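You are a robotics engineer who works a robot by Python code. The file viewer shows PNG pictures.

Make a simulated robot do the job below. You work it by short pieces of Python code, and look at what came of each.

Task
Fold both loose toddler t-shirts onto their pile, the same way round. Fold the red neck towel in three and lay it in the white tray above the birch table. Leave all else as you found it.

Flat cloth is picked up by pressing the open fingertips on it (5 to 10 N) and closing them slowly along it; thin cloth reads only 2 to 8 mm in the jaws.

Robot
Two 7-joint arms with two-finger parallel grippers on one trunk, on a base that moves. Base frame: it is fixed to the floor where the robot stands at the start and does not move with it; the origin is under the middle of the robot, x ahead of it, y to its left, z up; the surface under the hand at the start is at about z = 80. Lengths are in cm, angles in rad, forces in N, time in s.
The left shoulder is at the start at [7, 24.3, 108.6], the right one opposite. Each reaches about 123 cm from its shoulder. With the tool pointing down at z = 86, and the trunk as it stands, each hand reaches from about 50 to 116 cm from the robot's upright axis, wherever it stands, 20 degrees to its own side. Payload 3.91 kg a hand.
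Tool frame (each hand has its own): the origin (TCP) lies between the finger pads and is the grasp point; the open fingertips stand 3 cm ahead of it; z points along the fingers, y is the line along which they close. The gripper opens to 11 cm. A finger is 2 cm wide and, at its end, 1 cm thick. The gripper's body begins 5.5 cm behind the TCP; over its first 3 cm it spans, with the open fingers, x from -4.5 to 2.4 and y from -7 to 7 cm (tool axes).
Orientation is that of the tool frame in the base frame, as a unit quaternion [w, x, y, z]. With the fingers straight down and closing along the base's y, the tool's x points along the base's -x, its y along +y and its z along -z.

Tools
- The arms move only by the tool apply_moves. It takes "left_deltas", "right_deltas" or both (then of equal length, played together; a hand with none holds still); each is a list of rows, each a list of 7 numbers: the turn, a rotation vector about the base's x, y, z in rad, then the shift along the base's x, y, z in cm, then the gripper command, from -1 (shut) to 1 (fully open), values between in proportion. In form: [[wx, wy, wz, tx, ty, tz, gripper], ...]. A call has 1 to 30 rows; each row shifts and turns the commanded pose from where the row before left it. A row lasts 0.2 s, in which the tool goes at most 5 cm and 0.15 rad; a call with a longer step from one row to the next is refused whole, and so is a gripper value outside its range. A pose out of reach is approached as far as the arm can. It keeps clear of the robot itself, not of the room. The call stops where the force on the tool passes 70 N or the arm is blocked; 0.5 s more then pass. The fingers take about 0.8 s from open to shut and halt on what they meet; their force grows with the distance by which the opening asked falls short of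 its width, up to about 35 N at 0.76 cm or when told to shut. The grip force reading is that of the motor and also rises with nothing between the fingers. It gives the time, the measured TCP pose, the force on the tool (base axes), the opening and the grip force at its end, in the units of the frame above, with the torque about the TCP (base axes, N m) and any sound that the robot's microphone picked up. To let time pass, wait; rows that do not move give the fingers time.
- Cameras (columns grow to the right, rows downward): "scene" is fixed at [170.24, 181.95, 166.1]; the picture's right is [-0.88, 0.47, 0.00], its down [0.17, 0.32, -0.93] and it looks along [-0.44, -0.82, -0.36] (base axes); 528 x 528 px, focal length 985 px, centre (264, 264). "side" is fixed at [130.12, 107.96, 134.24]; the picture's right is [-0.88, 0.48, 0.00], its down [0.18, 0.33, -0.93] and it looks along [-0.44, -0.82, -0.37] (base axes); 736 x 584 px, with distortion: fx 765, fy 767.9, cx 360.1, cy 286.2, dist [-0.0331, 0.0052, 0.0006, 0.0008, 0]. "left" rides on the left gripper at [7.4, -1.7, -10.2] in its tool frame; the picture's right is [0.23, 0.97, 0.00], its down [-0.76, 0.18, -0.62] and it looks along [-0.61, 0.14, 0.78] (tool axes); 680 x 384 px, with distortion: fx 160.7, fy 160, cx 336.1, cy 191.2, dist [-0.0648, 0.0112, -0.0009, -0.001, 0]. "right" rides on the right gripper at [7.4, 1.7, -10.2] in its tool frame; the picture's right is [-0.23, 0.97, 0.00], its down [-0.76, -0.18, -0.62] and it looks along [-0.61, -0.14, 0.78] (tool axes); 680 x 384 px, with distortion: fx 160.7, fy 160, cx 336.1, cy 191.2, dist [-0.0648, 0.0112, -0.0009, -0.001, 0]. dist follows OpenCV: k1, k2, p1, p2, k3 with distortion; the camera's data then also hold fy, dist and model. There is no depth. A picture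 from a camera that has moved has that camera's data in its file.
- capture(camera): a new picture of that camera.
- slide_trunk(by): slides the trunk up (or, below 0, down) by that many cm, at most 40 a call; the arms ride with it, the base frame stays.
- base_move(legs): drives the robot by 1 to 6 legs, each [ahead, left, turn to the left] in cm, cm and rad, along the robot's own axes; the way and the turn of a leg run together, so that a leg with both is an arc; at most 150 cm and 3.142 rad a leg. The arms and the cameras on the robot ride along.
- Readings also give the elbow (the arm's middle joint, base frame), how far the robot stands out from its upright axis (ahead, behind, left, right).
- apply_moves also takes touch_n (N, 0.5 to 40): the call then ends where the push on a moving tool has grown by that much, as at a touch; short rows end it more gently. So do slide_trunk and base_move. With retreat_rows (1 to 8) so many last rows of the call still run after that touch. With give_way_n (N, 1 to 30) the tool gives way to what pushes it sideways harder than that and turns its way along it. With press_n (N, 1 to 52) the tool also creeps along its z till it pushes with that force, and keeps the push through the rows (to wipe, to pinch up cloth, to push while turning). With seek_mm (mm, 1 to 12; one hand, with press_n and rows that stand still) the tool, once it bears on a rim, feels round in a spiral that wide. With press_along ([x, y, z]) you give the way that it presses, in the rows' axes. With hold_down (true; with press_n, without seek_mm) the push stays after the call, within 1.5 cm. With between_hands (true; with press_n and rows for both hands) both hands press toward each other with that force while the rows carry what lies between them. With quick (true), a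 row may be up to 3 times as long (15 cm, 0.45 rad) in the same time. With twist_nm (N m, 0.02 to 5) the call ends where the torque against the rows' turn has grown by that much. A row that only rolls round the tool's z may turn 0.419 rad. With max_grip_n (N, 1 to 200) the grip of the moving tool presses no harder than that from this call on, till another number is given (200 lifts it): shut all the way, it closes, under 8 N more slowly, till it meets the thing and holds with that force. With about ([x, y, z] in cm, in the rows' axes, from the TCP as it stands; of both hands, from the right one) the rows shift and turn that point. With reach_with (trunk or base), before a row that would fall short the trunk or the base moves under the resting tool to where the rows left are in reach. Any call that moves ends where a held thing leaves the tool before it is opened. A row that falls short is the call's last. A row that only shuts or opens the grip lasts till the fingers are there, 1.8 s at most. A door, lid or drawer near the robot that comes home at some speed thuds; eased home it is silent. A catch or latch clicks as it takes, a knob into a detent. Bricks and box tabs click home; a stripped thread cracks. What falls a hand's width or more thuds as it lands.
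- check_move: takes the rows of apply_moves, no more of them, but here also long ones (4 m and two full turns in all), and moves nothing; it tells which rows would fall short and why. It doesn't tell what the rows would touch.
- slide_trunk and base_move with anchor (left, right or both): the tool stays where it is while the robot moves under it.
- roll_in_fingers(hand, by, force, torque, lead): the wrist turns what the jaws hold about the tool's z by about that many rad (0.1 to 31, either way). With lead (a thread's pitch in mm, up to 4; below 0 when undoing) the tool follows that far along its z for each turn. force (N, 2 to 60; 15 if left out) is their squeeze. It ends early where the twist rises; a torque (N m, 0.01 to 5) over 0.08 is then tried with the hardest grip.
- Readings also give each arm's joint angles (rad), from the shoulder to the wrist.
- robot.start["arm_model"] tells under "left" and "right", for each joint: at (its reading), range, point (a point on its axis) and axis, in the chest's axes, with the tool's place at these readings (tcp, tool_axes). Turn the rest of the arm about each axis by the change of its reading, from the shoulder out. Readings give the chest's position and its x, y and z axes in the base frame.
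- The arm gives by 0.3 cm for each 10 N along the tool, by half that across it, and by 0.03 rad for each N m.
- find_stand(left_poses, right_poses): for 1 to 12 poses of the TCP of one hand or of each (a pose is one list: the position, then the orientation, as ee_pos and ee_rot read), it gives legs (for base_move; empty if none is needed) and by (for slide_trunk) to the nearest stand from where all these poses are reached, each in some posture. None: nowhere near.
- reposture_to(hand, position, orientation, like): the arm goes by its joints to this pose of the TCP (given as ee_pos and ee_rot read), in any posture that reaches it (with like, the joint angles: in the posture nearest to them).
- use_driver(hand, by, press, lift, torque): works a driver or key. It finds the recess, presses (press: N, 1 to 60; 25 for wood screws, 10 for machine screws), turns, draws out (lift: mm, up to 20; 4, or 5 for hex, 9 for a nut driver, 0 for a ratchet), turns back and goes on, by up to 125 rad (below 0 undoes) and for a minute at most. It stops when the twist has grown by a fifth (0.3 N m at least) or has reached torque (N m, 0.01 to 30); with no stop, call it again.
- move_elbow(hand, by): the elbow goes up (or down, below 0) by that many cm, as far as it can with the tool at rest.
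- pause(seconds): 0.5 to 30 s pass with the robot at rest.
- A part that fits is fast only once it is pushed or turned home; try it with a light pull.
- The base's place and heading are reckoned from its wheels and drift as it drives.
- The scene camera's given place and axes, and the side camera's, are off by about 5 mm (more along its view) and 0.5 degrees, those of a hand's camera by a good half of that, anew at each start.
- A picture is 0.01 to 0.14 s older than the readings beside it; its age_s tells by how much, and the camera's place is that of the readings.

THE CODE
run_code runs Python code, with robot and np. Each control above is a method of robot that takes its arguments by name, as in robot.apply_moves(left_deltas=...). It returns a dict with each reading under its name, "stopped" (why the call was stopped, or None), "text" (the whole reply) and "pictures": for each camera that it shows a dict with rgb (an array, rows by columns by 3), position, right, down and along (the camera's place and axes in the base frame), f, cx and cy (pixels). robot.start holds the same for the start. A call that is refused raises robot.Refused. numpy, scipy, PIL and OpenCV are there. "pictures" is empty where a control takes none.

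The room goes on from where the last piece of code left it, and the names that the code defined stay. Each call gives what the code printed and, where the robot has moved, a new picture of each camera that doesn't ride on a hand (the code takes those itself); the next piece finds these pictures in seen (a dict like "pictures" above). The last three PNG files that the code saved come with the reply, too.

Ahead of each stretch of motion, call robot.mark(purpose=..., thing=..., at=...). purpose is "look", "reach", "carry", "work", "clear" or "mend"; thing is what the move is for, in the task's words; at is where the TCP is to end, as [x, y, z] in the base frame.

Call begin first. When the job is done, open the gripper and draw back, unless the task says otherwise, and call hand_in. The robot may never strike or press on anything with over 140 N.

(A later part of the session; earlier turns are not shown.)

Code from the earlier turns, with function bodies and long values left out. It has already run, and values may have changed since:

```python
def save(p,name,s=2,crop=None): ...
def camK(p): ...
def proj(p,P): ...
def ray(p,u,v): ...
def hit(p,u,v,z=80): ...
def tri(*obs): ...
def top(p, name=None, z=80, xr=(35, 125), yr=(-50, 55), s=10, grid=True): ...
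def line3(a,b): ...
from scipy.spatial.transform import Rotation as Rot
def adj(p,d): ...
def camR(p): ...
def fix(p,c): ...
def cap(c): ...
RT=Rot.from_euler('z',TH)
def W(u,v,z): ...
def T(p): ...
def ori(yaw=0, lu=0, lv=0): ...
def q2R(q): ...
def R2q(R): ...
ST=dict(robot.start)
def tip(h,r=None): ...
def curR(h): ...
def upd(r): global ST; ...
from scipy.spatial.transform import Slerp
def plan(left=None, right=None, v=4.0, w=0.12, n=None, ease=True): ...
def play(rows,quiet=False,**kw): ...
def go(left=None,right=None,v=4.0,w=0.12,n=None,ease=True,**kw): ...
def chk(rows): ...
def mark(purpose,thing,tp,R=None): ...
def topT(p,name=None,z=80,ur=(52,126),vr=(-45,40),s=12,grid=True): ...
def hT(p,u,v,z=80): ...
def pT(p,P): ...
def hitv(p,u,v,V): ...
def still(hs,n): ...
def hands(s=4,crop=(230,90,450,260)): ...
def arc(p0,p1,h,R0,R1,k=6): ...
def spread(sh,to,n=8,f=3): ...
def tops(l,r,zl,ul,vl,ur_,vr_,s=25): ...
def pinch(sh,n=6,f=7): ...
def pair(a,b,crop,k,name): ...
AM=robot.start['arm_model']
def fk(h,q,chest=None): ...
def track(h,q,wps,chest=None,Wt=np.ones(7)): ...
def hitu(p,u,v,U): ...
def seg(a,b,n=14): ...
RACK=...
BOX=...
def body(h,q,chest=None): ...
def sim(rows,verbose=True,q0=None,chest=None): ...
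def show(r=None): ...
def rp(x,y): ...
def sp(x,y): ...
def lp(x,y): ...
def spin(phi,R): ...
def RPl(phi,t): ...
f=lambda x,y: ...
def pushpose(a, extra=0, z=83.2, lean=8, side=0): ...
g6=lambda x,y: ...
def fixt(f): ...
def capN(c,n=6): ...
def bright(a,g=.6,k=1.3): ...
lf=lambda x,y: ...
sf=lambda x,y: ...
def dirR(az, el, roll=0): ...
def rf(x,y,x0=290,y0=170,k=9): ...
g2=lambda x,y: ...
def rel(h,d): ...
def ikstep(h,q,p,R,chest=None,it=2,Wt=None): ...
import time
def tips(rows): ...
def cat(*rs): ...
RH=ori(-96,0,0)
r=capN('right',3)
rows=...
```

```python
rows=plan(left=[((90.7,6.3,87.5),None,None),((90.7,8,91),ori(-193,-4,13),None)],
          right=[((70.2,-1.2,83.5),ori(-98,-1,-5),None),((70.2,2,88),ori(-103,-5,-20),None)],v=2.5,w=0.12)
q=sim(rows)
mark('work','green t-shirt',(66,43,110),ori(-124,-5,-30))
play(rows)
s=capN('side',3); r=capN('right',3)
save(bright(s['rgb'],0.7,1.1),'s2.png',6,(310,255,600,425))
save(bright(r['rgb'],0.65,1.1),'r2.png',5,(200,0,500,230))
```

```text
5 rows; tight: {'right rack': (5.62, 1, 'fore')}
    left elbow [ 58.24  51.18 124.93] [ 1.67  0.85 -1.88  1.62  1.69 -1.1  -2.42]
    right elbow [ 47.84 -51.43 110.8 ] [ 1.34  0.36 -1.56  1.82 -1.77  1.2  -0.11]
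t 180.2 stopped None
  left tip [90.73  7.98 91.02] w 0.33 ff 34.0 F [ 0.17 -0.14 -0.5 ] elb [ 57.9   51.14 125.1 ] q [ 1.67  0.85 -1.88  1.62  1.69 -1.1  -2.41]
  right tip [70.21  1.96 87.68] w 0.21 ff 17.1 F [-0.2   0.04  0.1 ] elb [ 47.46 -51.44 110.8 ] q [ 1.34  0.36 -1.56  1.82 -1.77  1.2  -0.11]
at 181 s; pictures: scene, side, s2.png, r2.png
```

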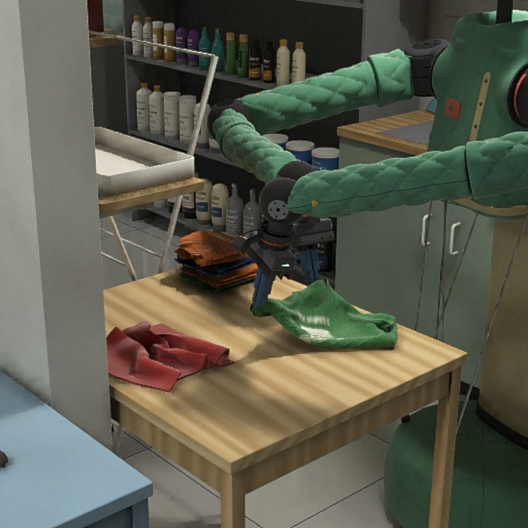

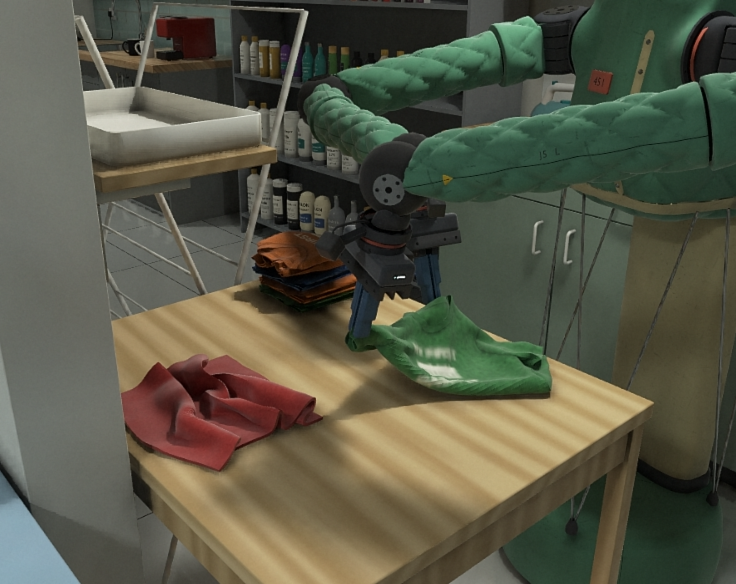

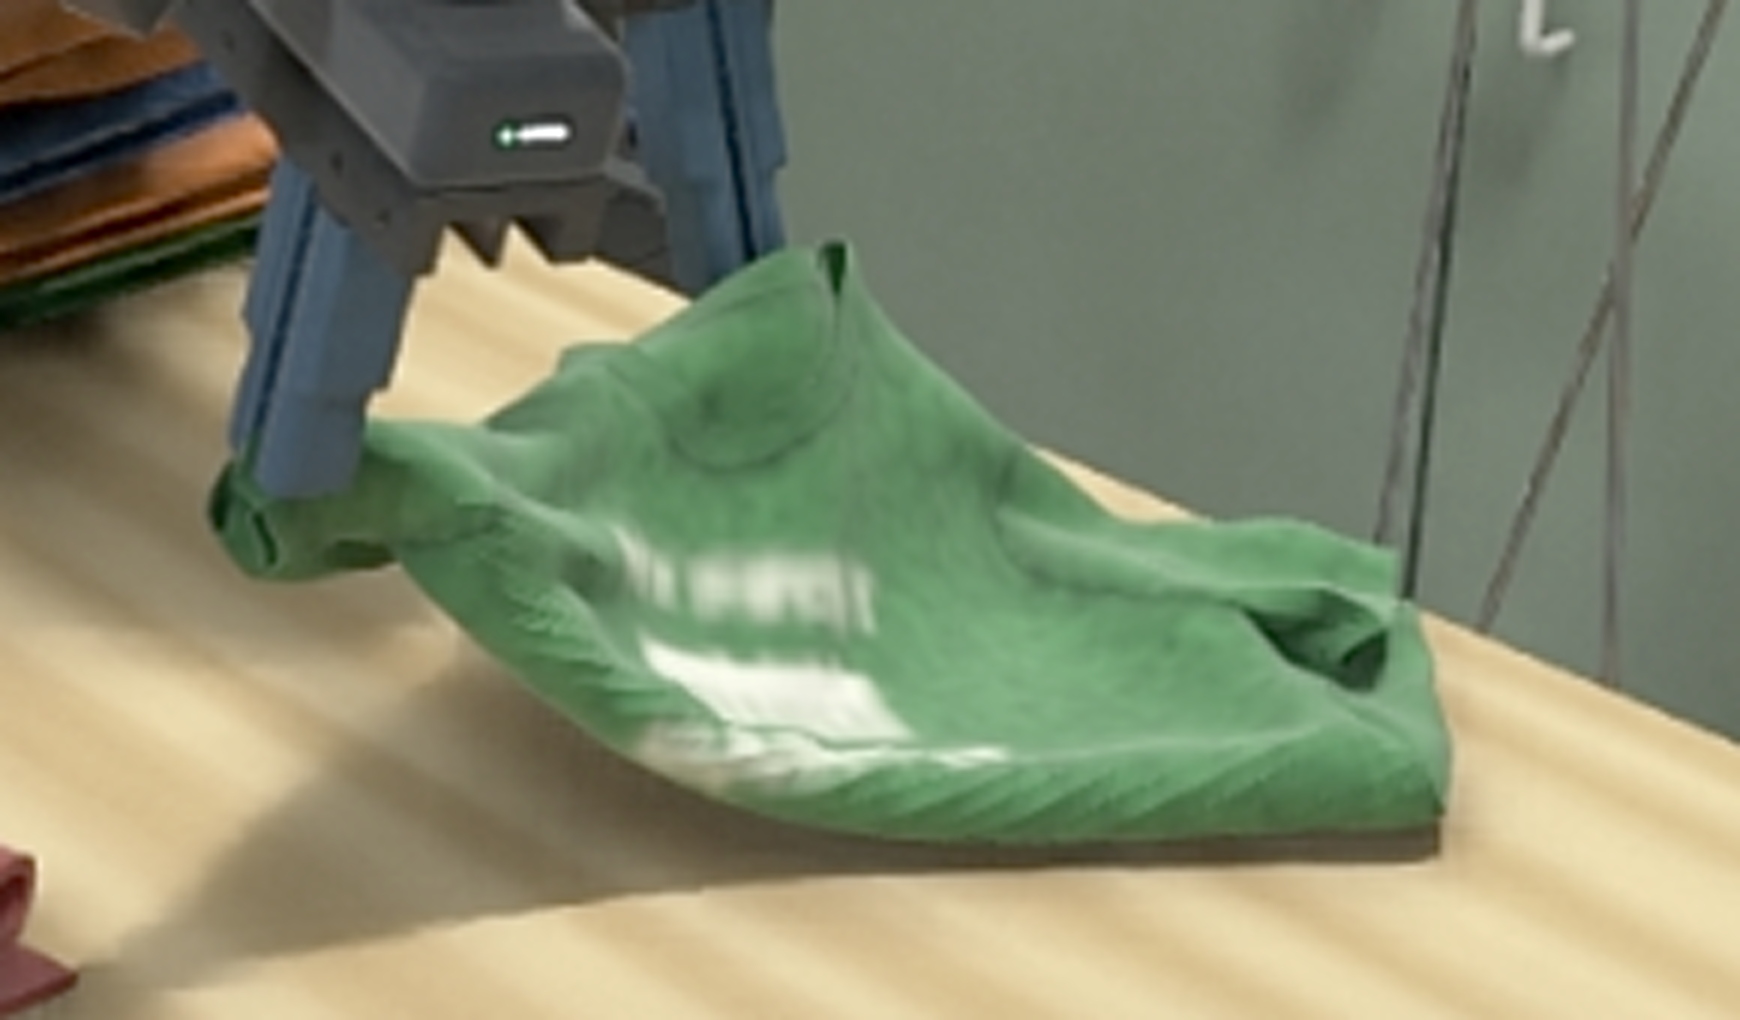

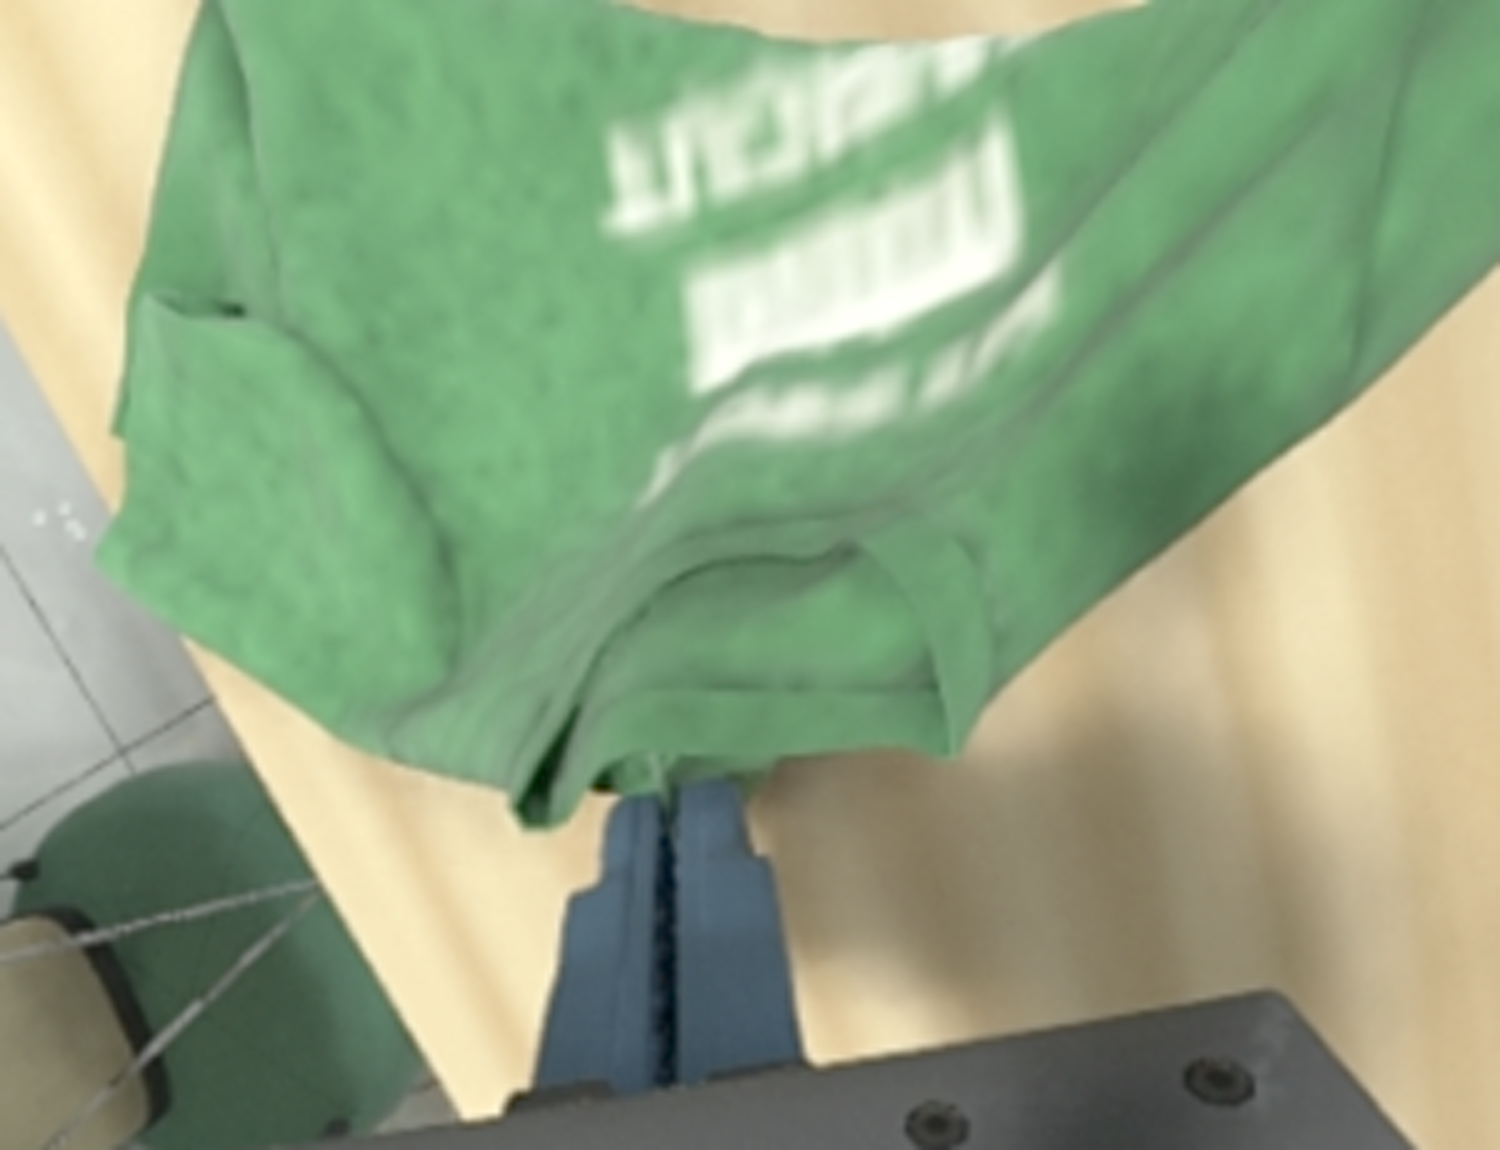

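```python
rows=plan(left=[((90.7,16,97),ori(-194,-5,13),None),((90.7,28,103),ori(-195,-5,13),None),((88,43,111),ori(-196,-6,12),None)],
          right=[((70,11,94.5),ori(-110,-10,-38),None),((69.5,24,101),ori(-117,-10,-42),None),((66.5,43,111),ori(-124,-8,-32),None)],v=3.2,w=0.12)
print(chk(rows));q=sim(rows)
t_=tips(rows);print(np.linalg.norm(t_['left']-t_['right'],axis=1))
```

```text
16 rows: every row is in reach
None
16 rows; tight: {'left joint': (0.09, 15, 7), 'right joint': (0.1, 15, 2), 'right rack': (6.35, 7, 'upper'), 'arms': (6.17, 15, 'fore/cam')}
    left elbow [ 39.83  68.78 127.56] [ 1.93  1.31 -1.8   1.61  1.79 -1.47 -2.91]
    right elbow [ 55.46 -16.86 119.62] [ 1.5  -0.3  -1.36  1.43 -1.78  1.22  0.53]
[21.59 21.51 21.46 21.44 21.45 21.5  21.56 21.62 21.69 21.71 21.7  21.65 21.59 21.54 21.5  21.5 ]
at 181 s; pictures: scene, side
```

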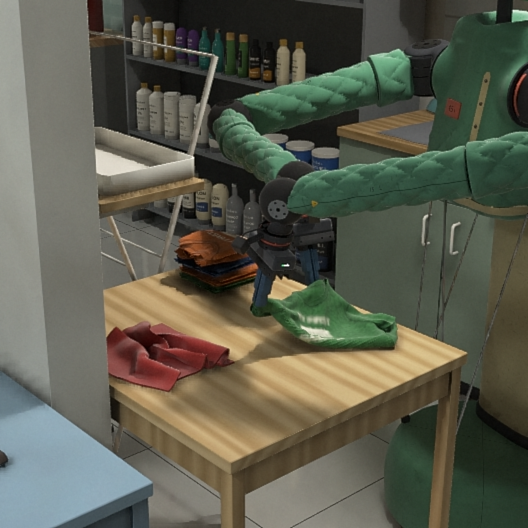

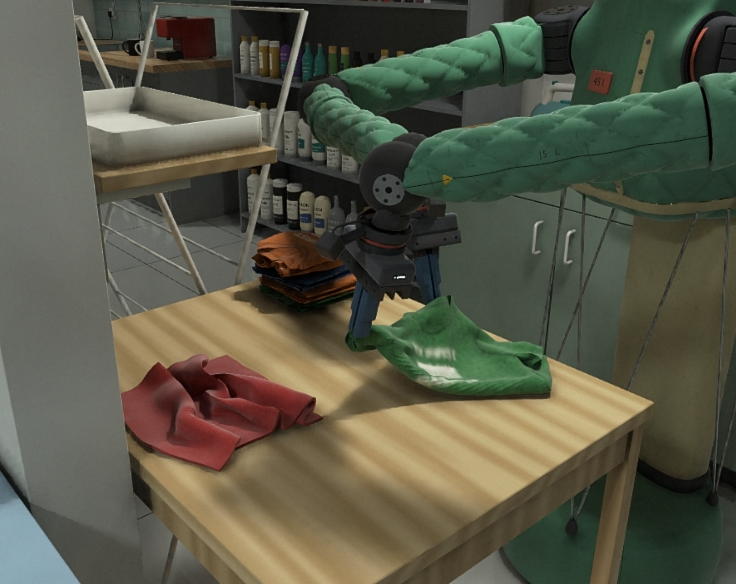

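```python
play(rows)
time.sleep(1.0)
c=capN('scene',2); r=capN('right',2); s=cap('side')
save(bright(c['rgb'],0.7,1.2),'c2.png',5,(370,170,528,450))
save(bright(r['rgb'],0.65,1.1),'r2.png',4,(150,0,520,260))
```

```text
t 185.0 stopped None
  left tip [ 87.96  43.07 110.96] w 0.33 ff 33.6 F [-0.04 -0.2  -0.2 ] elb [ 39.56  68.64 127.7 ] q [ 1.91  1.31 -1.79  1.62  1.78 -1.48 -2.9 ]
  right tip [ 66.45  43.06 111.1 ] w 0.21 ff 17.1 F [-0.25  0.26  0.1 ] elb [ 55.17 -17.71 119.8 ] q [ 1.5  -0.29 -1.36  1.45 -1.78  1.22  0.53]
at 186 s; pictures: scene, side, c2.png, r2.png
```

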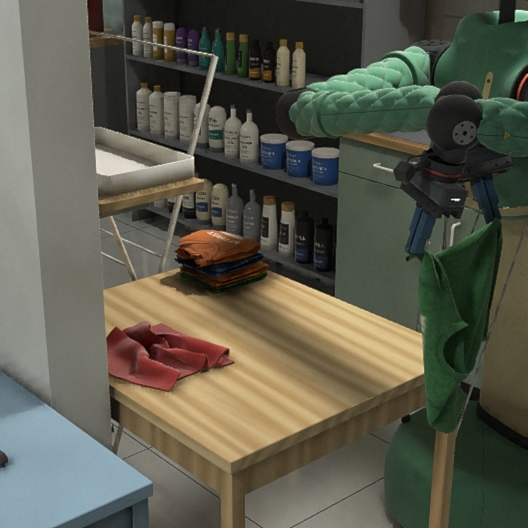

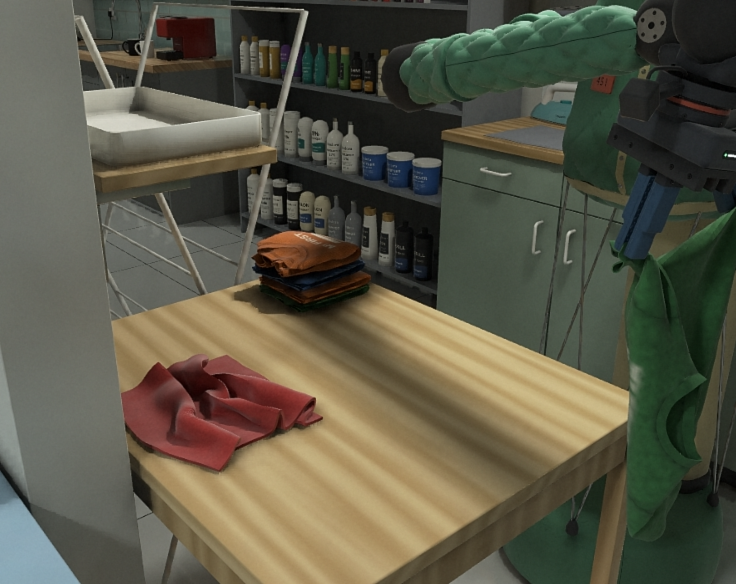

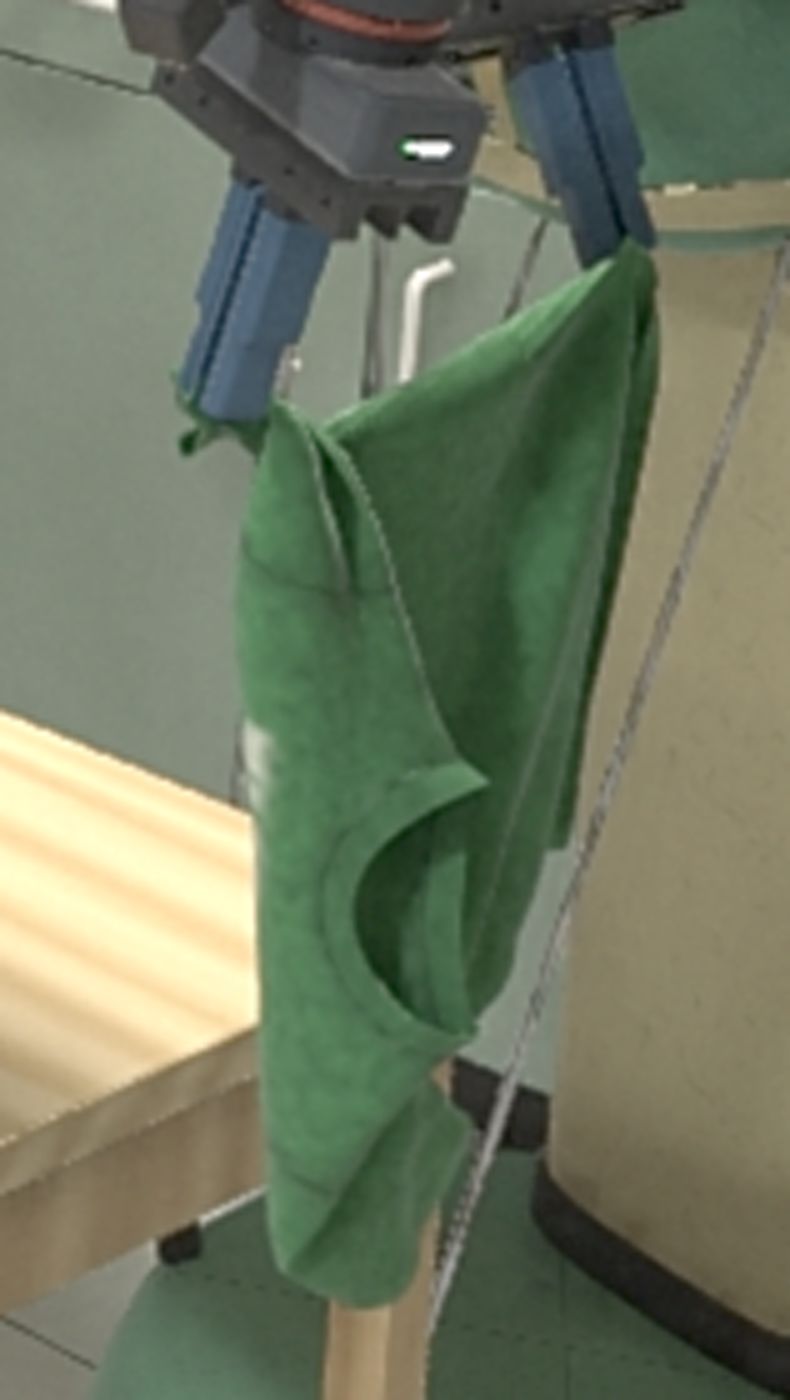

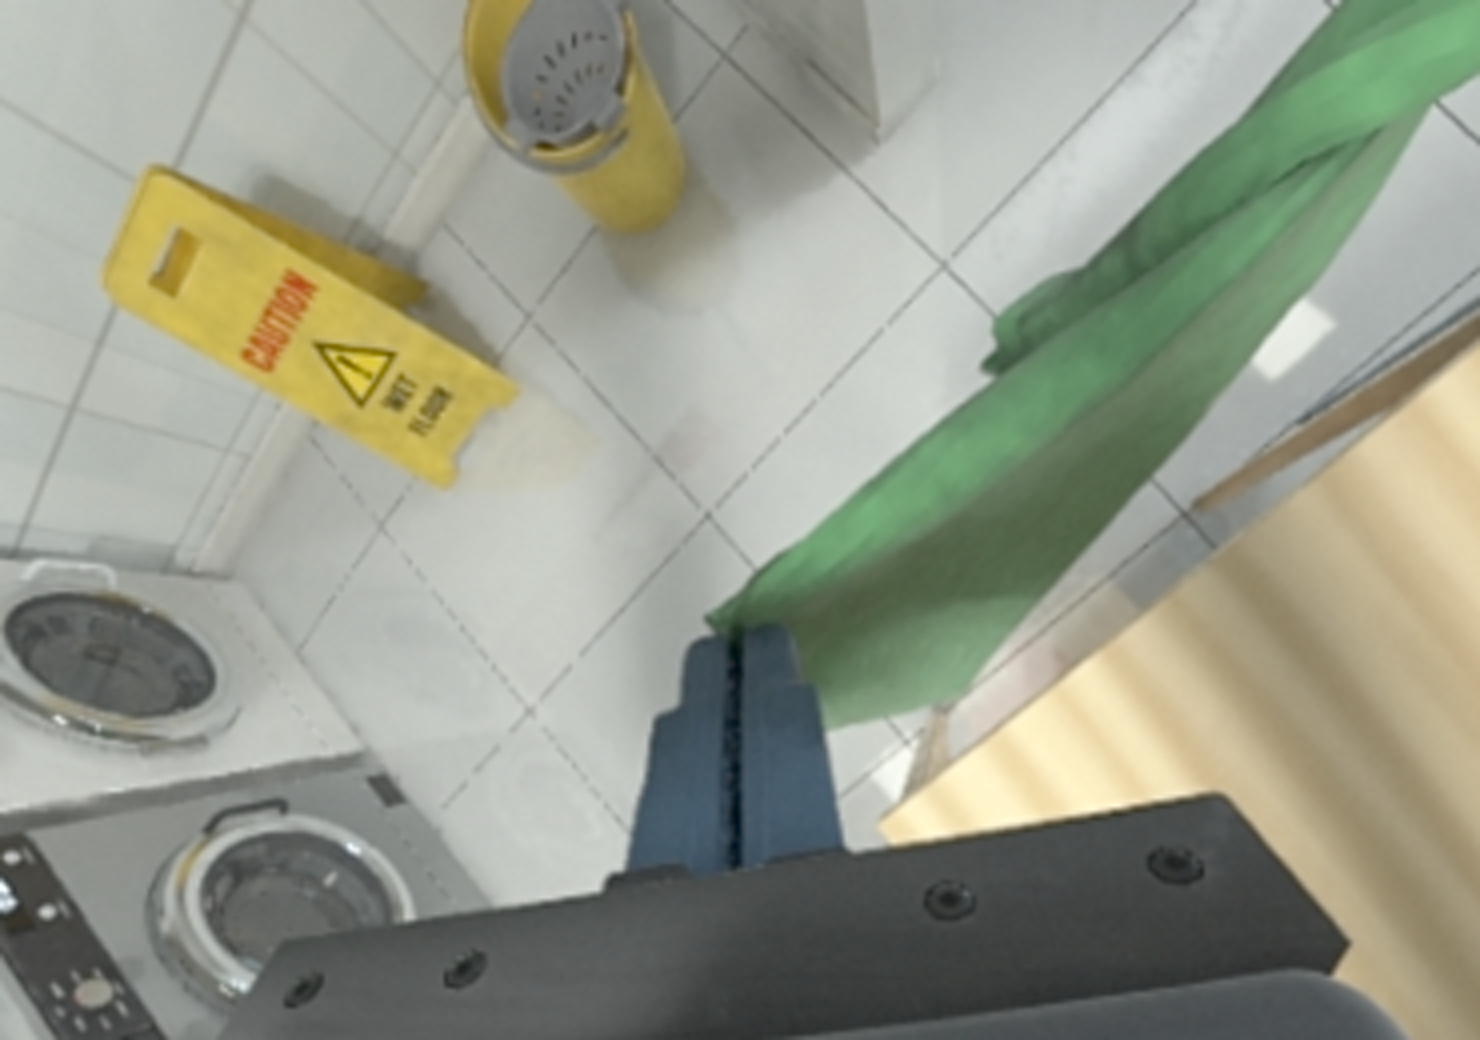

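```python
rows=plan(right=[((65.3,38.5,120),ori(-118,-12,-30),None)],v=2.5,w=0.12)
print(chk(rows));q=sim(rows)
play(rows)
time.sleep(1.0)
c=capN('scene',2); r=capN('right',2); s=cap('side')
save(bright(c['rgb'],0.7,1.2),'c2.png',5,(370,140,528,440))
save(bright(r['rgb'],0.65,1.1),'r2.png',3,(200,0,680,260))
```

```text
6 rows: every row is in reach
None
6 rows; tight: {'right joint': (0.12, 0, 2), 'arms': (6.56, 0, 'fore/cam')}
    left elbow [ 39.82  69.36 127.19] [ 1.91  1.31 -1.79  1.62  1.78 -1.48 -2.9 ]
    right elbow [ 55.82 -20.49 126.03] [ 1.62 -0.23 -1.29  1.54 -1.74  1.31  0.48]
t 188.2 stopped None
  left tip [ 87.93  43.07 111.  ] w 0.33 ff 33.7 F [-1.74 -0.43  0.7 ] elb [ 39.56  68.64 127.7 ] q [ 1.91  1.31 -1.79  1.62  1.78 -1.48 -2.9 ]
  right tip [ 65.32  38.41 119.93] w 0.21 ff 17.1 F [ 1.72  0.85 -0.6 ] elb [ 55.5  -21.27 126.2 ] q [ 1.62 -0.23 -1.3   1.55 -1.74  1.31  0.49]
at 190 s; pictures: scene, side, c2.png, r2.png
```

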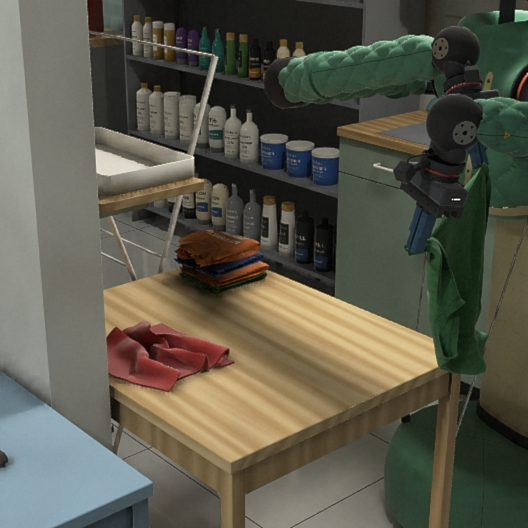

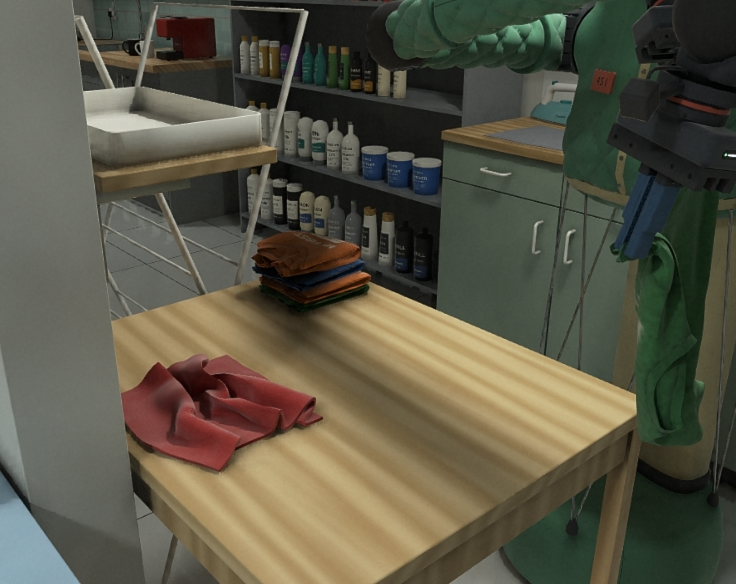

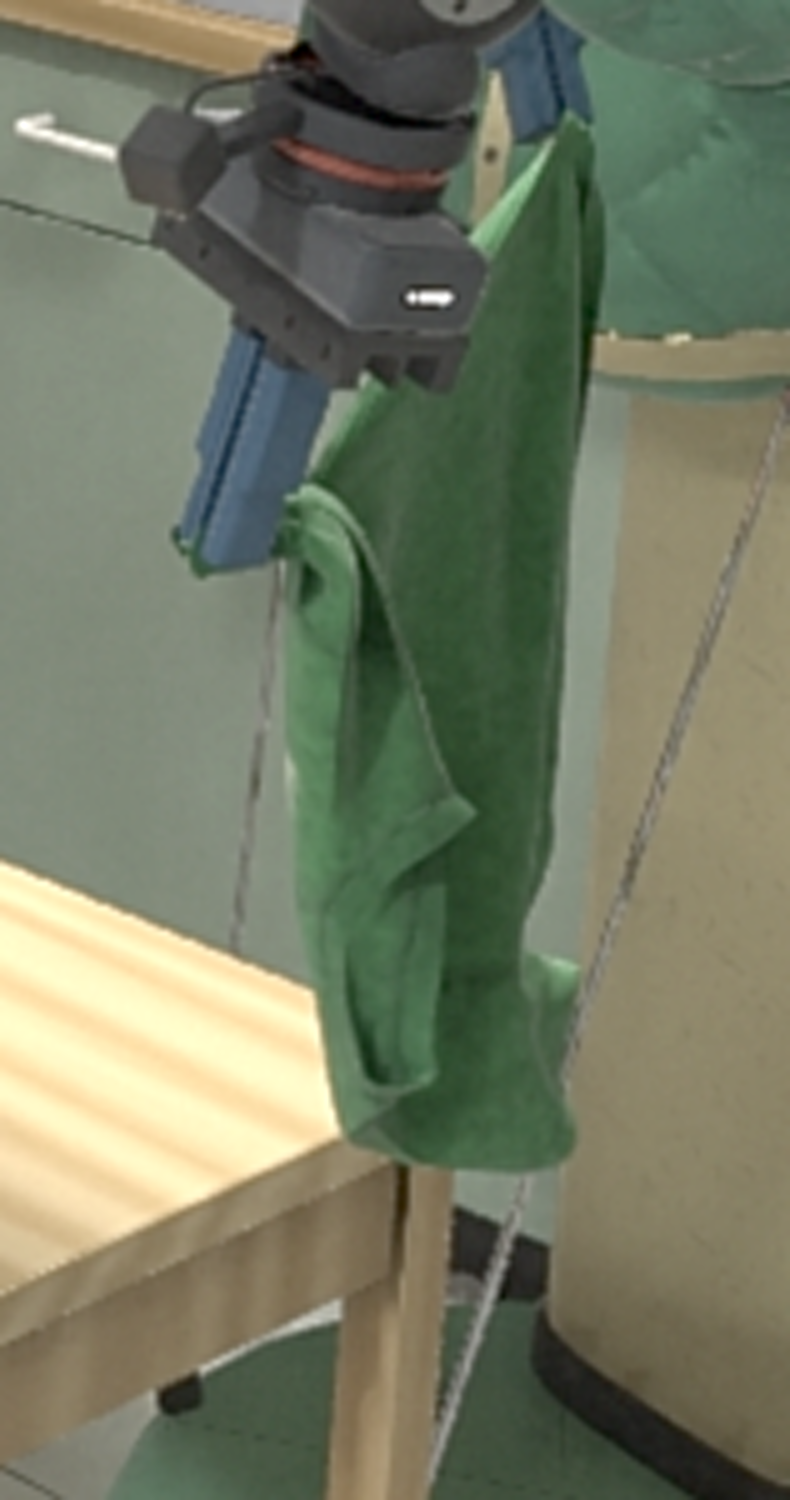

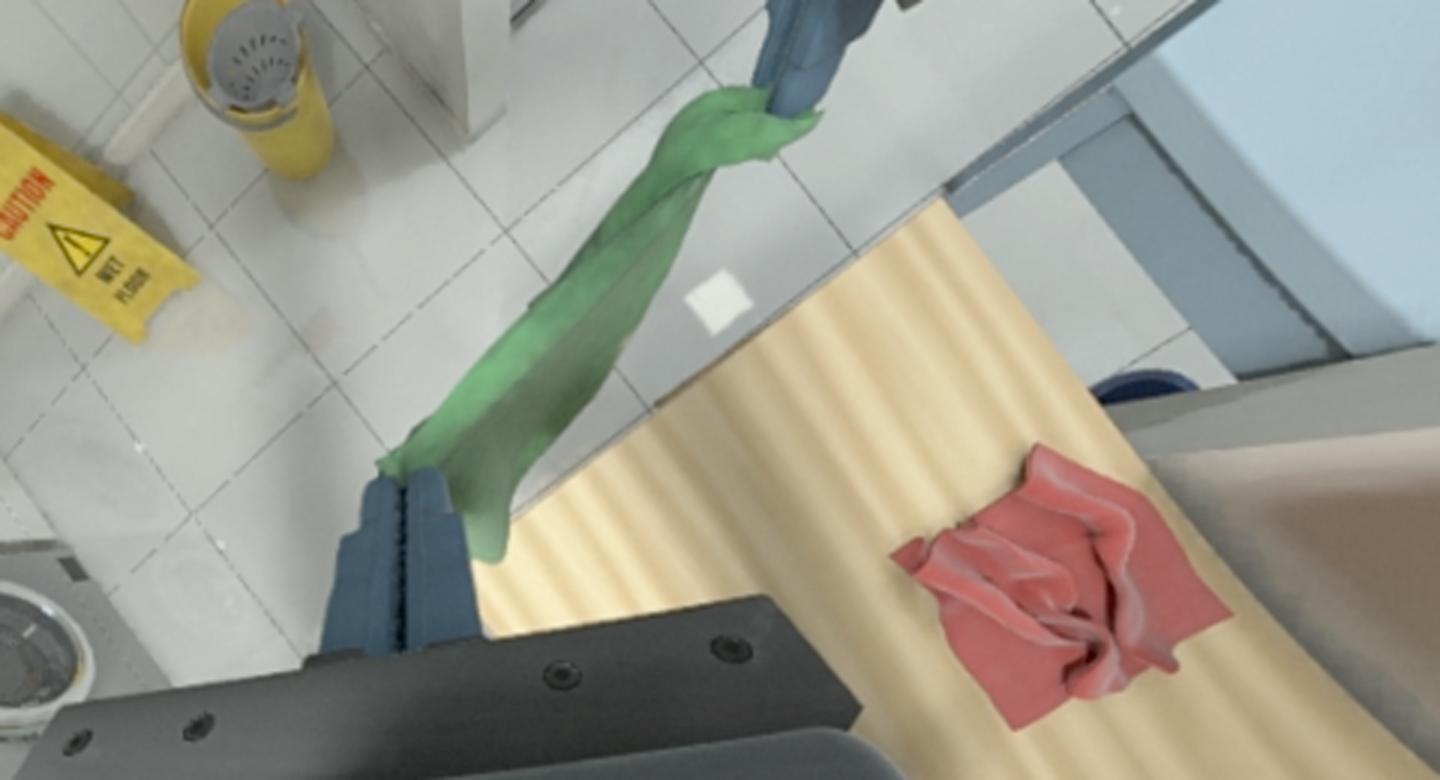

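```python
print(np.array(AM['left']['range']).T); print(np.array(AM['right']['range']).T)
def simwp(h,q0,wps,chest=None,pr=True):
    q=np.array(q0,float);tc,R,_,_=fk(h,q,chest);p=T(tc+R.apply([0,0,3]));rg=np.array(AM[h]['range'])
    for p1,R1 in wps:
        p1=np.array(p1,float);n=int(max(np.linalg.norm(p1-p)/2,(R1*R.inv()).magnitude()/.06,2));sl=Slerp([0,1],Rot.concatenate([R,R1]));mn={}
        for i in range(1,n+1):
            Ri=sl(i/n);pi=p+(p1-p)*i/n;tg=RT.apply(pi)-Ri.apply([0,0,3]);q=ikstep(h,q,tg,Ri,chest,3)
            mg=np.minimum(q-rg[:,0],rg[:,1]-q);P,rad,nm=body(h,q,chest)
            c_={'joint':(mg.min(),int(mg.argmin())+1),'err':(-np.linalg.norm(fk(h,q,chest)[0]-tg),'')}
            d=np.linalg.norm(P[:,None]-RACK,axis=2).min(1)-rad-1;c_['rack']=(d.min(),nm[d.argmin()])
            for k,(lo,hi) in BOX.items():
                d=np.linalg.norm(P-np.clip(P,lo,hi),axis=1)-rad;c_[k]=(d.min(),nm[d.argmin()])
            for k,v in c_.items():
                if k not in mn or v[0]<mn[k][0]: mn[k]=(round(float(v[0]),2),v[1])
        p,R=p1,R1
        if pr: print(h,p1,'q',np.round(q,2),'elb',np.round(T(fk(h,q,chest)[2][3])),{k:v for k,v in mn.items() if v[0]<{'joint':.25,'err':-.2}.get(k,5)})
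    return q
qL=np.array(ST['left_joint angles']);qR=np.array(ST['right_joint angles'])
q1=simwp('left',qL,[((70,32,108),ori(-185,0,15)),((64,24,90),ori(-180,5,10)),((101,22,82),ori(-180,-5,0)),((73.5,22,82.3),ori(-180,-45,0)),
   ((61,22,81),ori(-180,0,0)),((87,22,82.3),ori(-180,35,0)),((80,31,81),ori(-90,0,0)),((80,45,92),ori(-90,0,-10)),((80,17,84),ori(-90,0,-65)),((80,20,95),ori(-90,0,-20)),((80,38,92),ori(-90,0,40)),((80,33,82.7),ori(-90,0,86)),((75,20,97),spin(20,ori(-90,0,70))),((68,-10,100),spin(60,ori(-90,0,70))),((68,-29,100),spin(90,ori(-90,0,70))),((66,-29,91),spin(90,ori(-90,0,80)))])
```

```text
[[-1.15 -0.4  -2.57  0.03 -2.86 -2.01 -3.  ]
 [ 2.97  2.57  2.57  2.51  2.86  2.01  3.  ]]
[[-1.15 -0.4  -2.57  0.03 -2.86 -2.01 -3.  ]
 [ 2.97  2.57  2.57  2.51  2.86  2.01  3.  ]]
left [ 70.  32. 108.] q [ 1.92  1.44 -1.8   2.06  1.83 -1.45 -2.39] elb [ 34.  72. 125.] {'joint': (0.16, 7)}
left [64. 24. 90.] q [ 1.72  1.31 -1.97  2.18  1.62 -1.23 -2.09] elb [ 40.  69. 123.] {}
left [101.  22.  82.] q [ 1.57  0.78 -1.95  1.25  1.63 -1.15 -2.44] elb [ 60.  48. 121.] {}
left [73.5 22.  82.3] q [ 1.52  1.19 -2.09  2.25  0.31 -1.15 -1.4 ] elb [ 45.  66. 119.] {}
left [61. 22. 81.] q [ 1.64  1.19 -2.1   2.24  1.29 -1.2  -1.83] elb [ 46.  66. 122.] {'joint': (0.24, 4)}
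left [87.  22.  82.3] q [ 1.55  0.74 -2.    1.2   2.07 -1.66 -2.55] elb [ 61.  47. 120.] {}
left [80. 31. 81.] q [ 1.77  1.11 -2.2   1.79  1.55 -1.11 -0.69] elb [ 49.  63. 125.] {}
left [80. 45. 92.] q [ 1.97  1.29 -2.22  1.8   1.48 -1.41 -0.85] elb [ 41.  69. 127.] {}
left [80. 17. 84.] q [ 1.75  0.39 -2.45  1.6   1.48 -1.88 -0.22] elb [ 66.  30. 128.] {'joint': (0.12, 3), 'table': (3.91, 'body')}
left [80. 20. 95.] q [ 1.95  0.84 -2.21  1.85  1.58 -1.49 -0.42] elb [ 56.  52. 134.] {'joint': (0.14, 3)}
left [80. 38. 92.] q [ 1.76  1.4  -2.04  1.68  2.28 -1.04 -1.37] elb [ 36.  72. 123.] {}
left [80.  33.  82.7] q [ 0.42  1.16 -0.74  1.41  2.84 -1.22 -1.9 ] elb [ 35.  68. 102.] {'joint': (0.0, 5)}
left [75. 20. 97.] q [ 0.6   1.42 -0.88  2.04  2.44 -0.42 -1.22] elb [ 32.  73. 114.] {'joint': (0.02, 5)}
left [ 68. -10. 100.] q [ 0.68  0.67 -0.98  2.37  0.01 -1.29  0.99] elb [48. 47. 89.] {'joint': (0.13, 4)}
left [ 68. -29. 100.] q [ 0.78  0.09 -1.13  1.96 -0.47 -1.86  1.11] elb [51. 16. 85.] {'joint': (0.15, 6), 'table': (2.19, 'upper')}
left [ 66. -29.  91.] q [ 0.71  0.15 -1.29  1.9  -0.69 -1.75  1.28] elb [48. 19. 82.] {'joint': (0.18, 6), 'table': (2.76, 'upper')}
at 190 s; pictures: none, as the robot has not moved
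```

```python
rows=plan(left=[((88,39.5,99),ori(-199,-6,12),None),((87.5,27,93.5),ori(-215,-6,12),None),((86,9,90),ori(-236,-6,12),None),((84,-8,82.6),ori(-255,-6,8),None)],
          right=[((65.5,37,105),ori(-120,-10,-32),None),((64.5,24.5,93),ori(-122,-10,-36),None),((63.3,11,86),ori(-124,-10,-32),None),((62.2,-1.6,82),ori(-124,-8,-22),None)],v=3.0,w=0.12)
print(chk(rows));q=sim(rows)
t_=tips(rows);print(np.linalg.norm(t_['left']-t_['right'],axis=1))
```

```text
25 rows: left hand would fall short: row 14, 15, 16, 17, 18, 20, 22, 24 (row 14: joint 7 at its end (1 is at the shoulder); short by 2.6 cm and 0.052 rad; another posture of the arm reaches the last pose; with reach_with the robot looks for a place from which the rows are in reach)
None
25 rows; tight: {'left joint': (0.0, 13, 7), 'right joint': (0.18, 0, 2)}
    left elbow [ 64.49  36.81 127.8 ] [ 1.73  0.54 -2.13  1.66  1.6  -0.92 -3.  ]
    right elbow [ 42.68 -57.09 108.09] [ 1.27  0.5  -1.64  2.02 -1.95  1.08  0.36]
[24.65 24.44 24.2  23.93 23.62 23.31 23.09 22.98 22.97 23.03 23.11 23.15 23.16 23.15 23.14 23.14 23.14 23.14 23.1  23.05 22.97 22.88 22.8  22.74
 22.73]
at 190 s; pictures: scene, side
```

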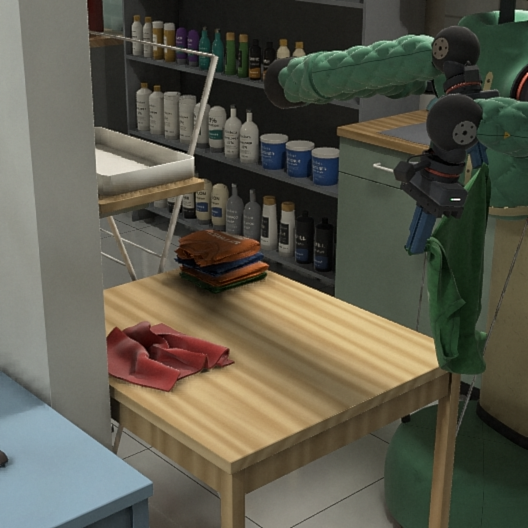

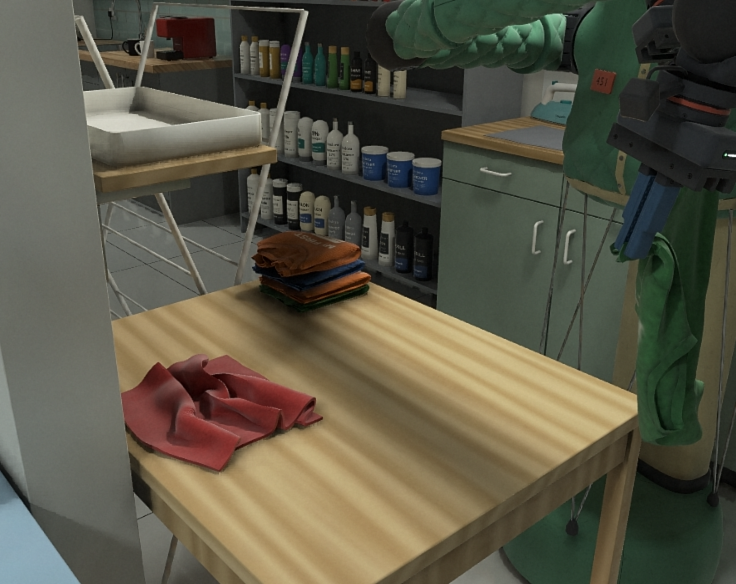

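```python
yn=ori(-270).apply([0,1,0])
qq=qL.copy()
for P in [(88,39.5,99),(87.5,27,93.5),(86,9,90),(84,-8,82.6)]:
    qq=simwp('left',qq,[(P,ori(-195,-6,10))],pr=False)
    out=[]
    for lu in(0,-12,-24):
        for lv in(-25,-10,10,25):
            q_=simwp('left',qq,[(P,ori(-195,lu,lv))],pr=False)
            yaw=-195-np.degrees(q_[6]+2.86)
            out.append((round(float(np.degrees(np.arccos(ori(yaw,lu,lv).apply([0,1,0])@yn)))),lu,lv,round(yaw),round(float(q_[5]),2)))
    print(P,sorted(out)[:12])
```

```text
(88, 39.5, 99) [(59, -24, -25, -219, -1.47), (60, -12, -25, -214, -1.57), (61, -24, -10, -215, -1.28), (62, 0, -25, -208, -1.67), (63, -12, -10, -209, -1.41), (66, -24, 10, -204, -1.03), (66, 0, -10, -204, -1.54), (71, -12, 10, -199, -1.2), (74, -24, 25, -192, -0.87), (75, 0, 10, -195, -1.38), (79, -12, 25, -188, -1.08), (82, 0, 25, -188, -1.32)]
(87.5, 27, 93.5) [(47, -24, -25, -233, -1.47), (48, -24, -10, -229, -1.26), (48, -12, -25, -226, -1.53), (50, 0, -25, -220, -1.61), (51, -12, -10, -222, -1.35), (52, -24, 10, -221, -0.97), (55, 0, -10, -215, -1.46), (58, -12, 10, -212, -1.1), (59, -24, 25, -209, -0.75), (64, 0, 10, -206, -1.25), (67, -12, 25, -201, -0.93), (74, 0, 25, -196, -1.12)]
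(86, 9, 90) [(35, -24, -10, -245, -1.28), (35, -24, 10, -241, -0.98), (35, -12, -25, -239, -1.51), (36, -24, -25, -247, -1.49), (36, -12, -10, -236, -1.32), (37, -24, 25, -235, -0.73), (39, 0, -25, -231, -1.58), (40, -12, 10, -230, -1.05), (42, 0, -10, -228, -1.41), (47, -12, 25, -222, -0.84), (49, 0, 10, -221, -1.17), (58, 0, 25, -212, -1.0)]
(84, -8, 82.6) [(25, -24, 25, -256, -0.74), (26, -24, 10, -257, -0.98), (27, -12, -10, -246, -1.28), (28, -24, -10, -257, -1.26), (28, -12, -25, -246, -1.47), (28, -12, 10, -244, -1.0), (30, -24, -25, -256, -1.46), (31, -12, 25, -239, -0.77), (32, 0, -25, -238, -1.54), (33, 0, -10, -237, -1.35), (38, 0, 10, -232, -1.09), (45, 0, 25, -225, -0.89)]
at 190 s; pictures: none, as the robot has not moved
```

```python
rows=plan(left=[((88,39.5,99),ori(-202,-12,2),None),((87.5,27,93.5),ori(-217,-15,-4),None),((86,9,90),ori(-234,-15,-5),None),((84,-8,82.6),ori(-245,-14,-3),None)],
          right=[((65.5,37,105),ori(-120,-14,-32),None),((64.5,24.5,93),ori(-122,-16,-36),None),((63.3,11,86),ori(-124,-16,-32),None),((62.2,-1.6,82),ori(-124,-14,-22),None)],v=3.0,w=0.12)
ck=robot.check_move(**rows)['text'];print(ck[:300]);q=sim(rows)
```

```text
every row is in reach
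25 rows; tight: {'left joint': (0.1, 0, 7), 'right joint': (0.18, 0, 2), 'arms': (6.32, 5, 'fore/cam')}
    left elbow [ 64.92  36.21 122.04] [ 1.59  0.53 -1.94  1.69  1.28 -1.22 -2.81]
    right elbow [ 42.71 -57.52 109.18] [ 1.3   0.51 -1.7   2.07 -2.1   1.04  0.45]
at 190 s; pictures: scene, side
```

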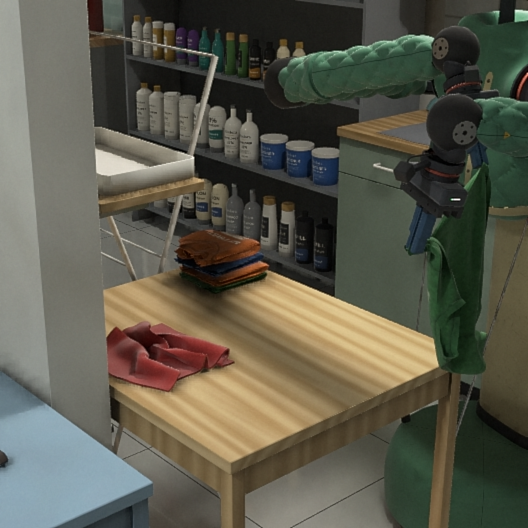

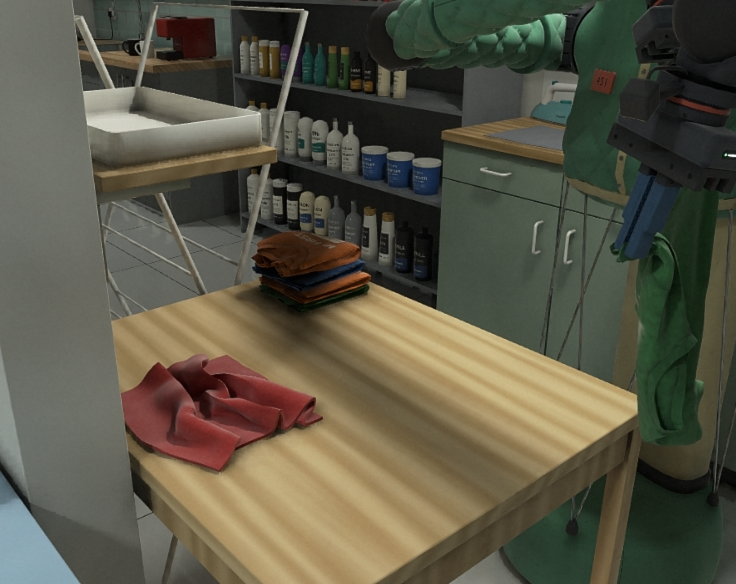

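```python
mark('work','green t-shirt',(84,-8,82.6),ori(-245,-14,-3))
part={k:v[:21] for k,v in rows.items()}
play(part)
s=capN('side',3); r=capN('right',3); l=capN('left',3)
save(bright(s['rgb'],0.7,1.1),'s2.png',4,(270,260,680,500))
topT(s,'t.png',z=80.6,ur=(54,106),vr=(-14,40),s=18)
```

```text
t 195.4 stopped None
  left tip [85.16  0.82 87.14] w 0.33 ff 33.2 F [-0.2   0.04  0.  ] elb [ 61.7   43.84 125.2 ] q [ 1.66  0.69 -1.95  1.78  1.28 -1.25 -2.79]
  right tip [62.74  4.99 83.82] w 0.21 ff 17.1 F [0.5 0.4 0.3] elb [ 45.04 -53.57 107.  ] q [ 1.26  0.41 -1.64  2.03 -2.12  1.01  0.5 ]
at 196 s; pictures: scene, side, s2.png, t.png
```

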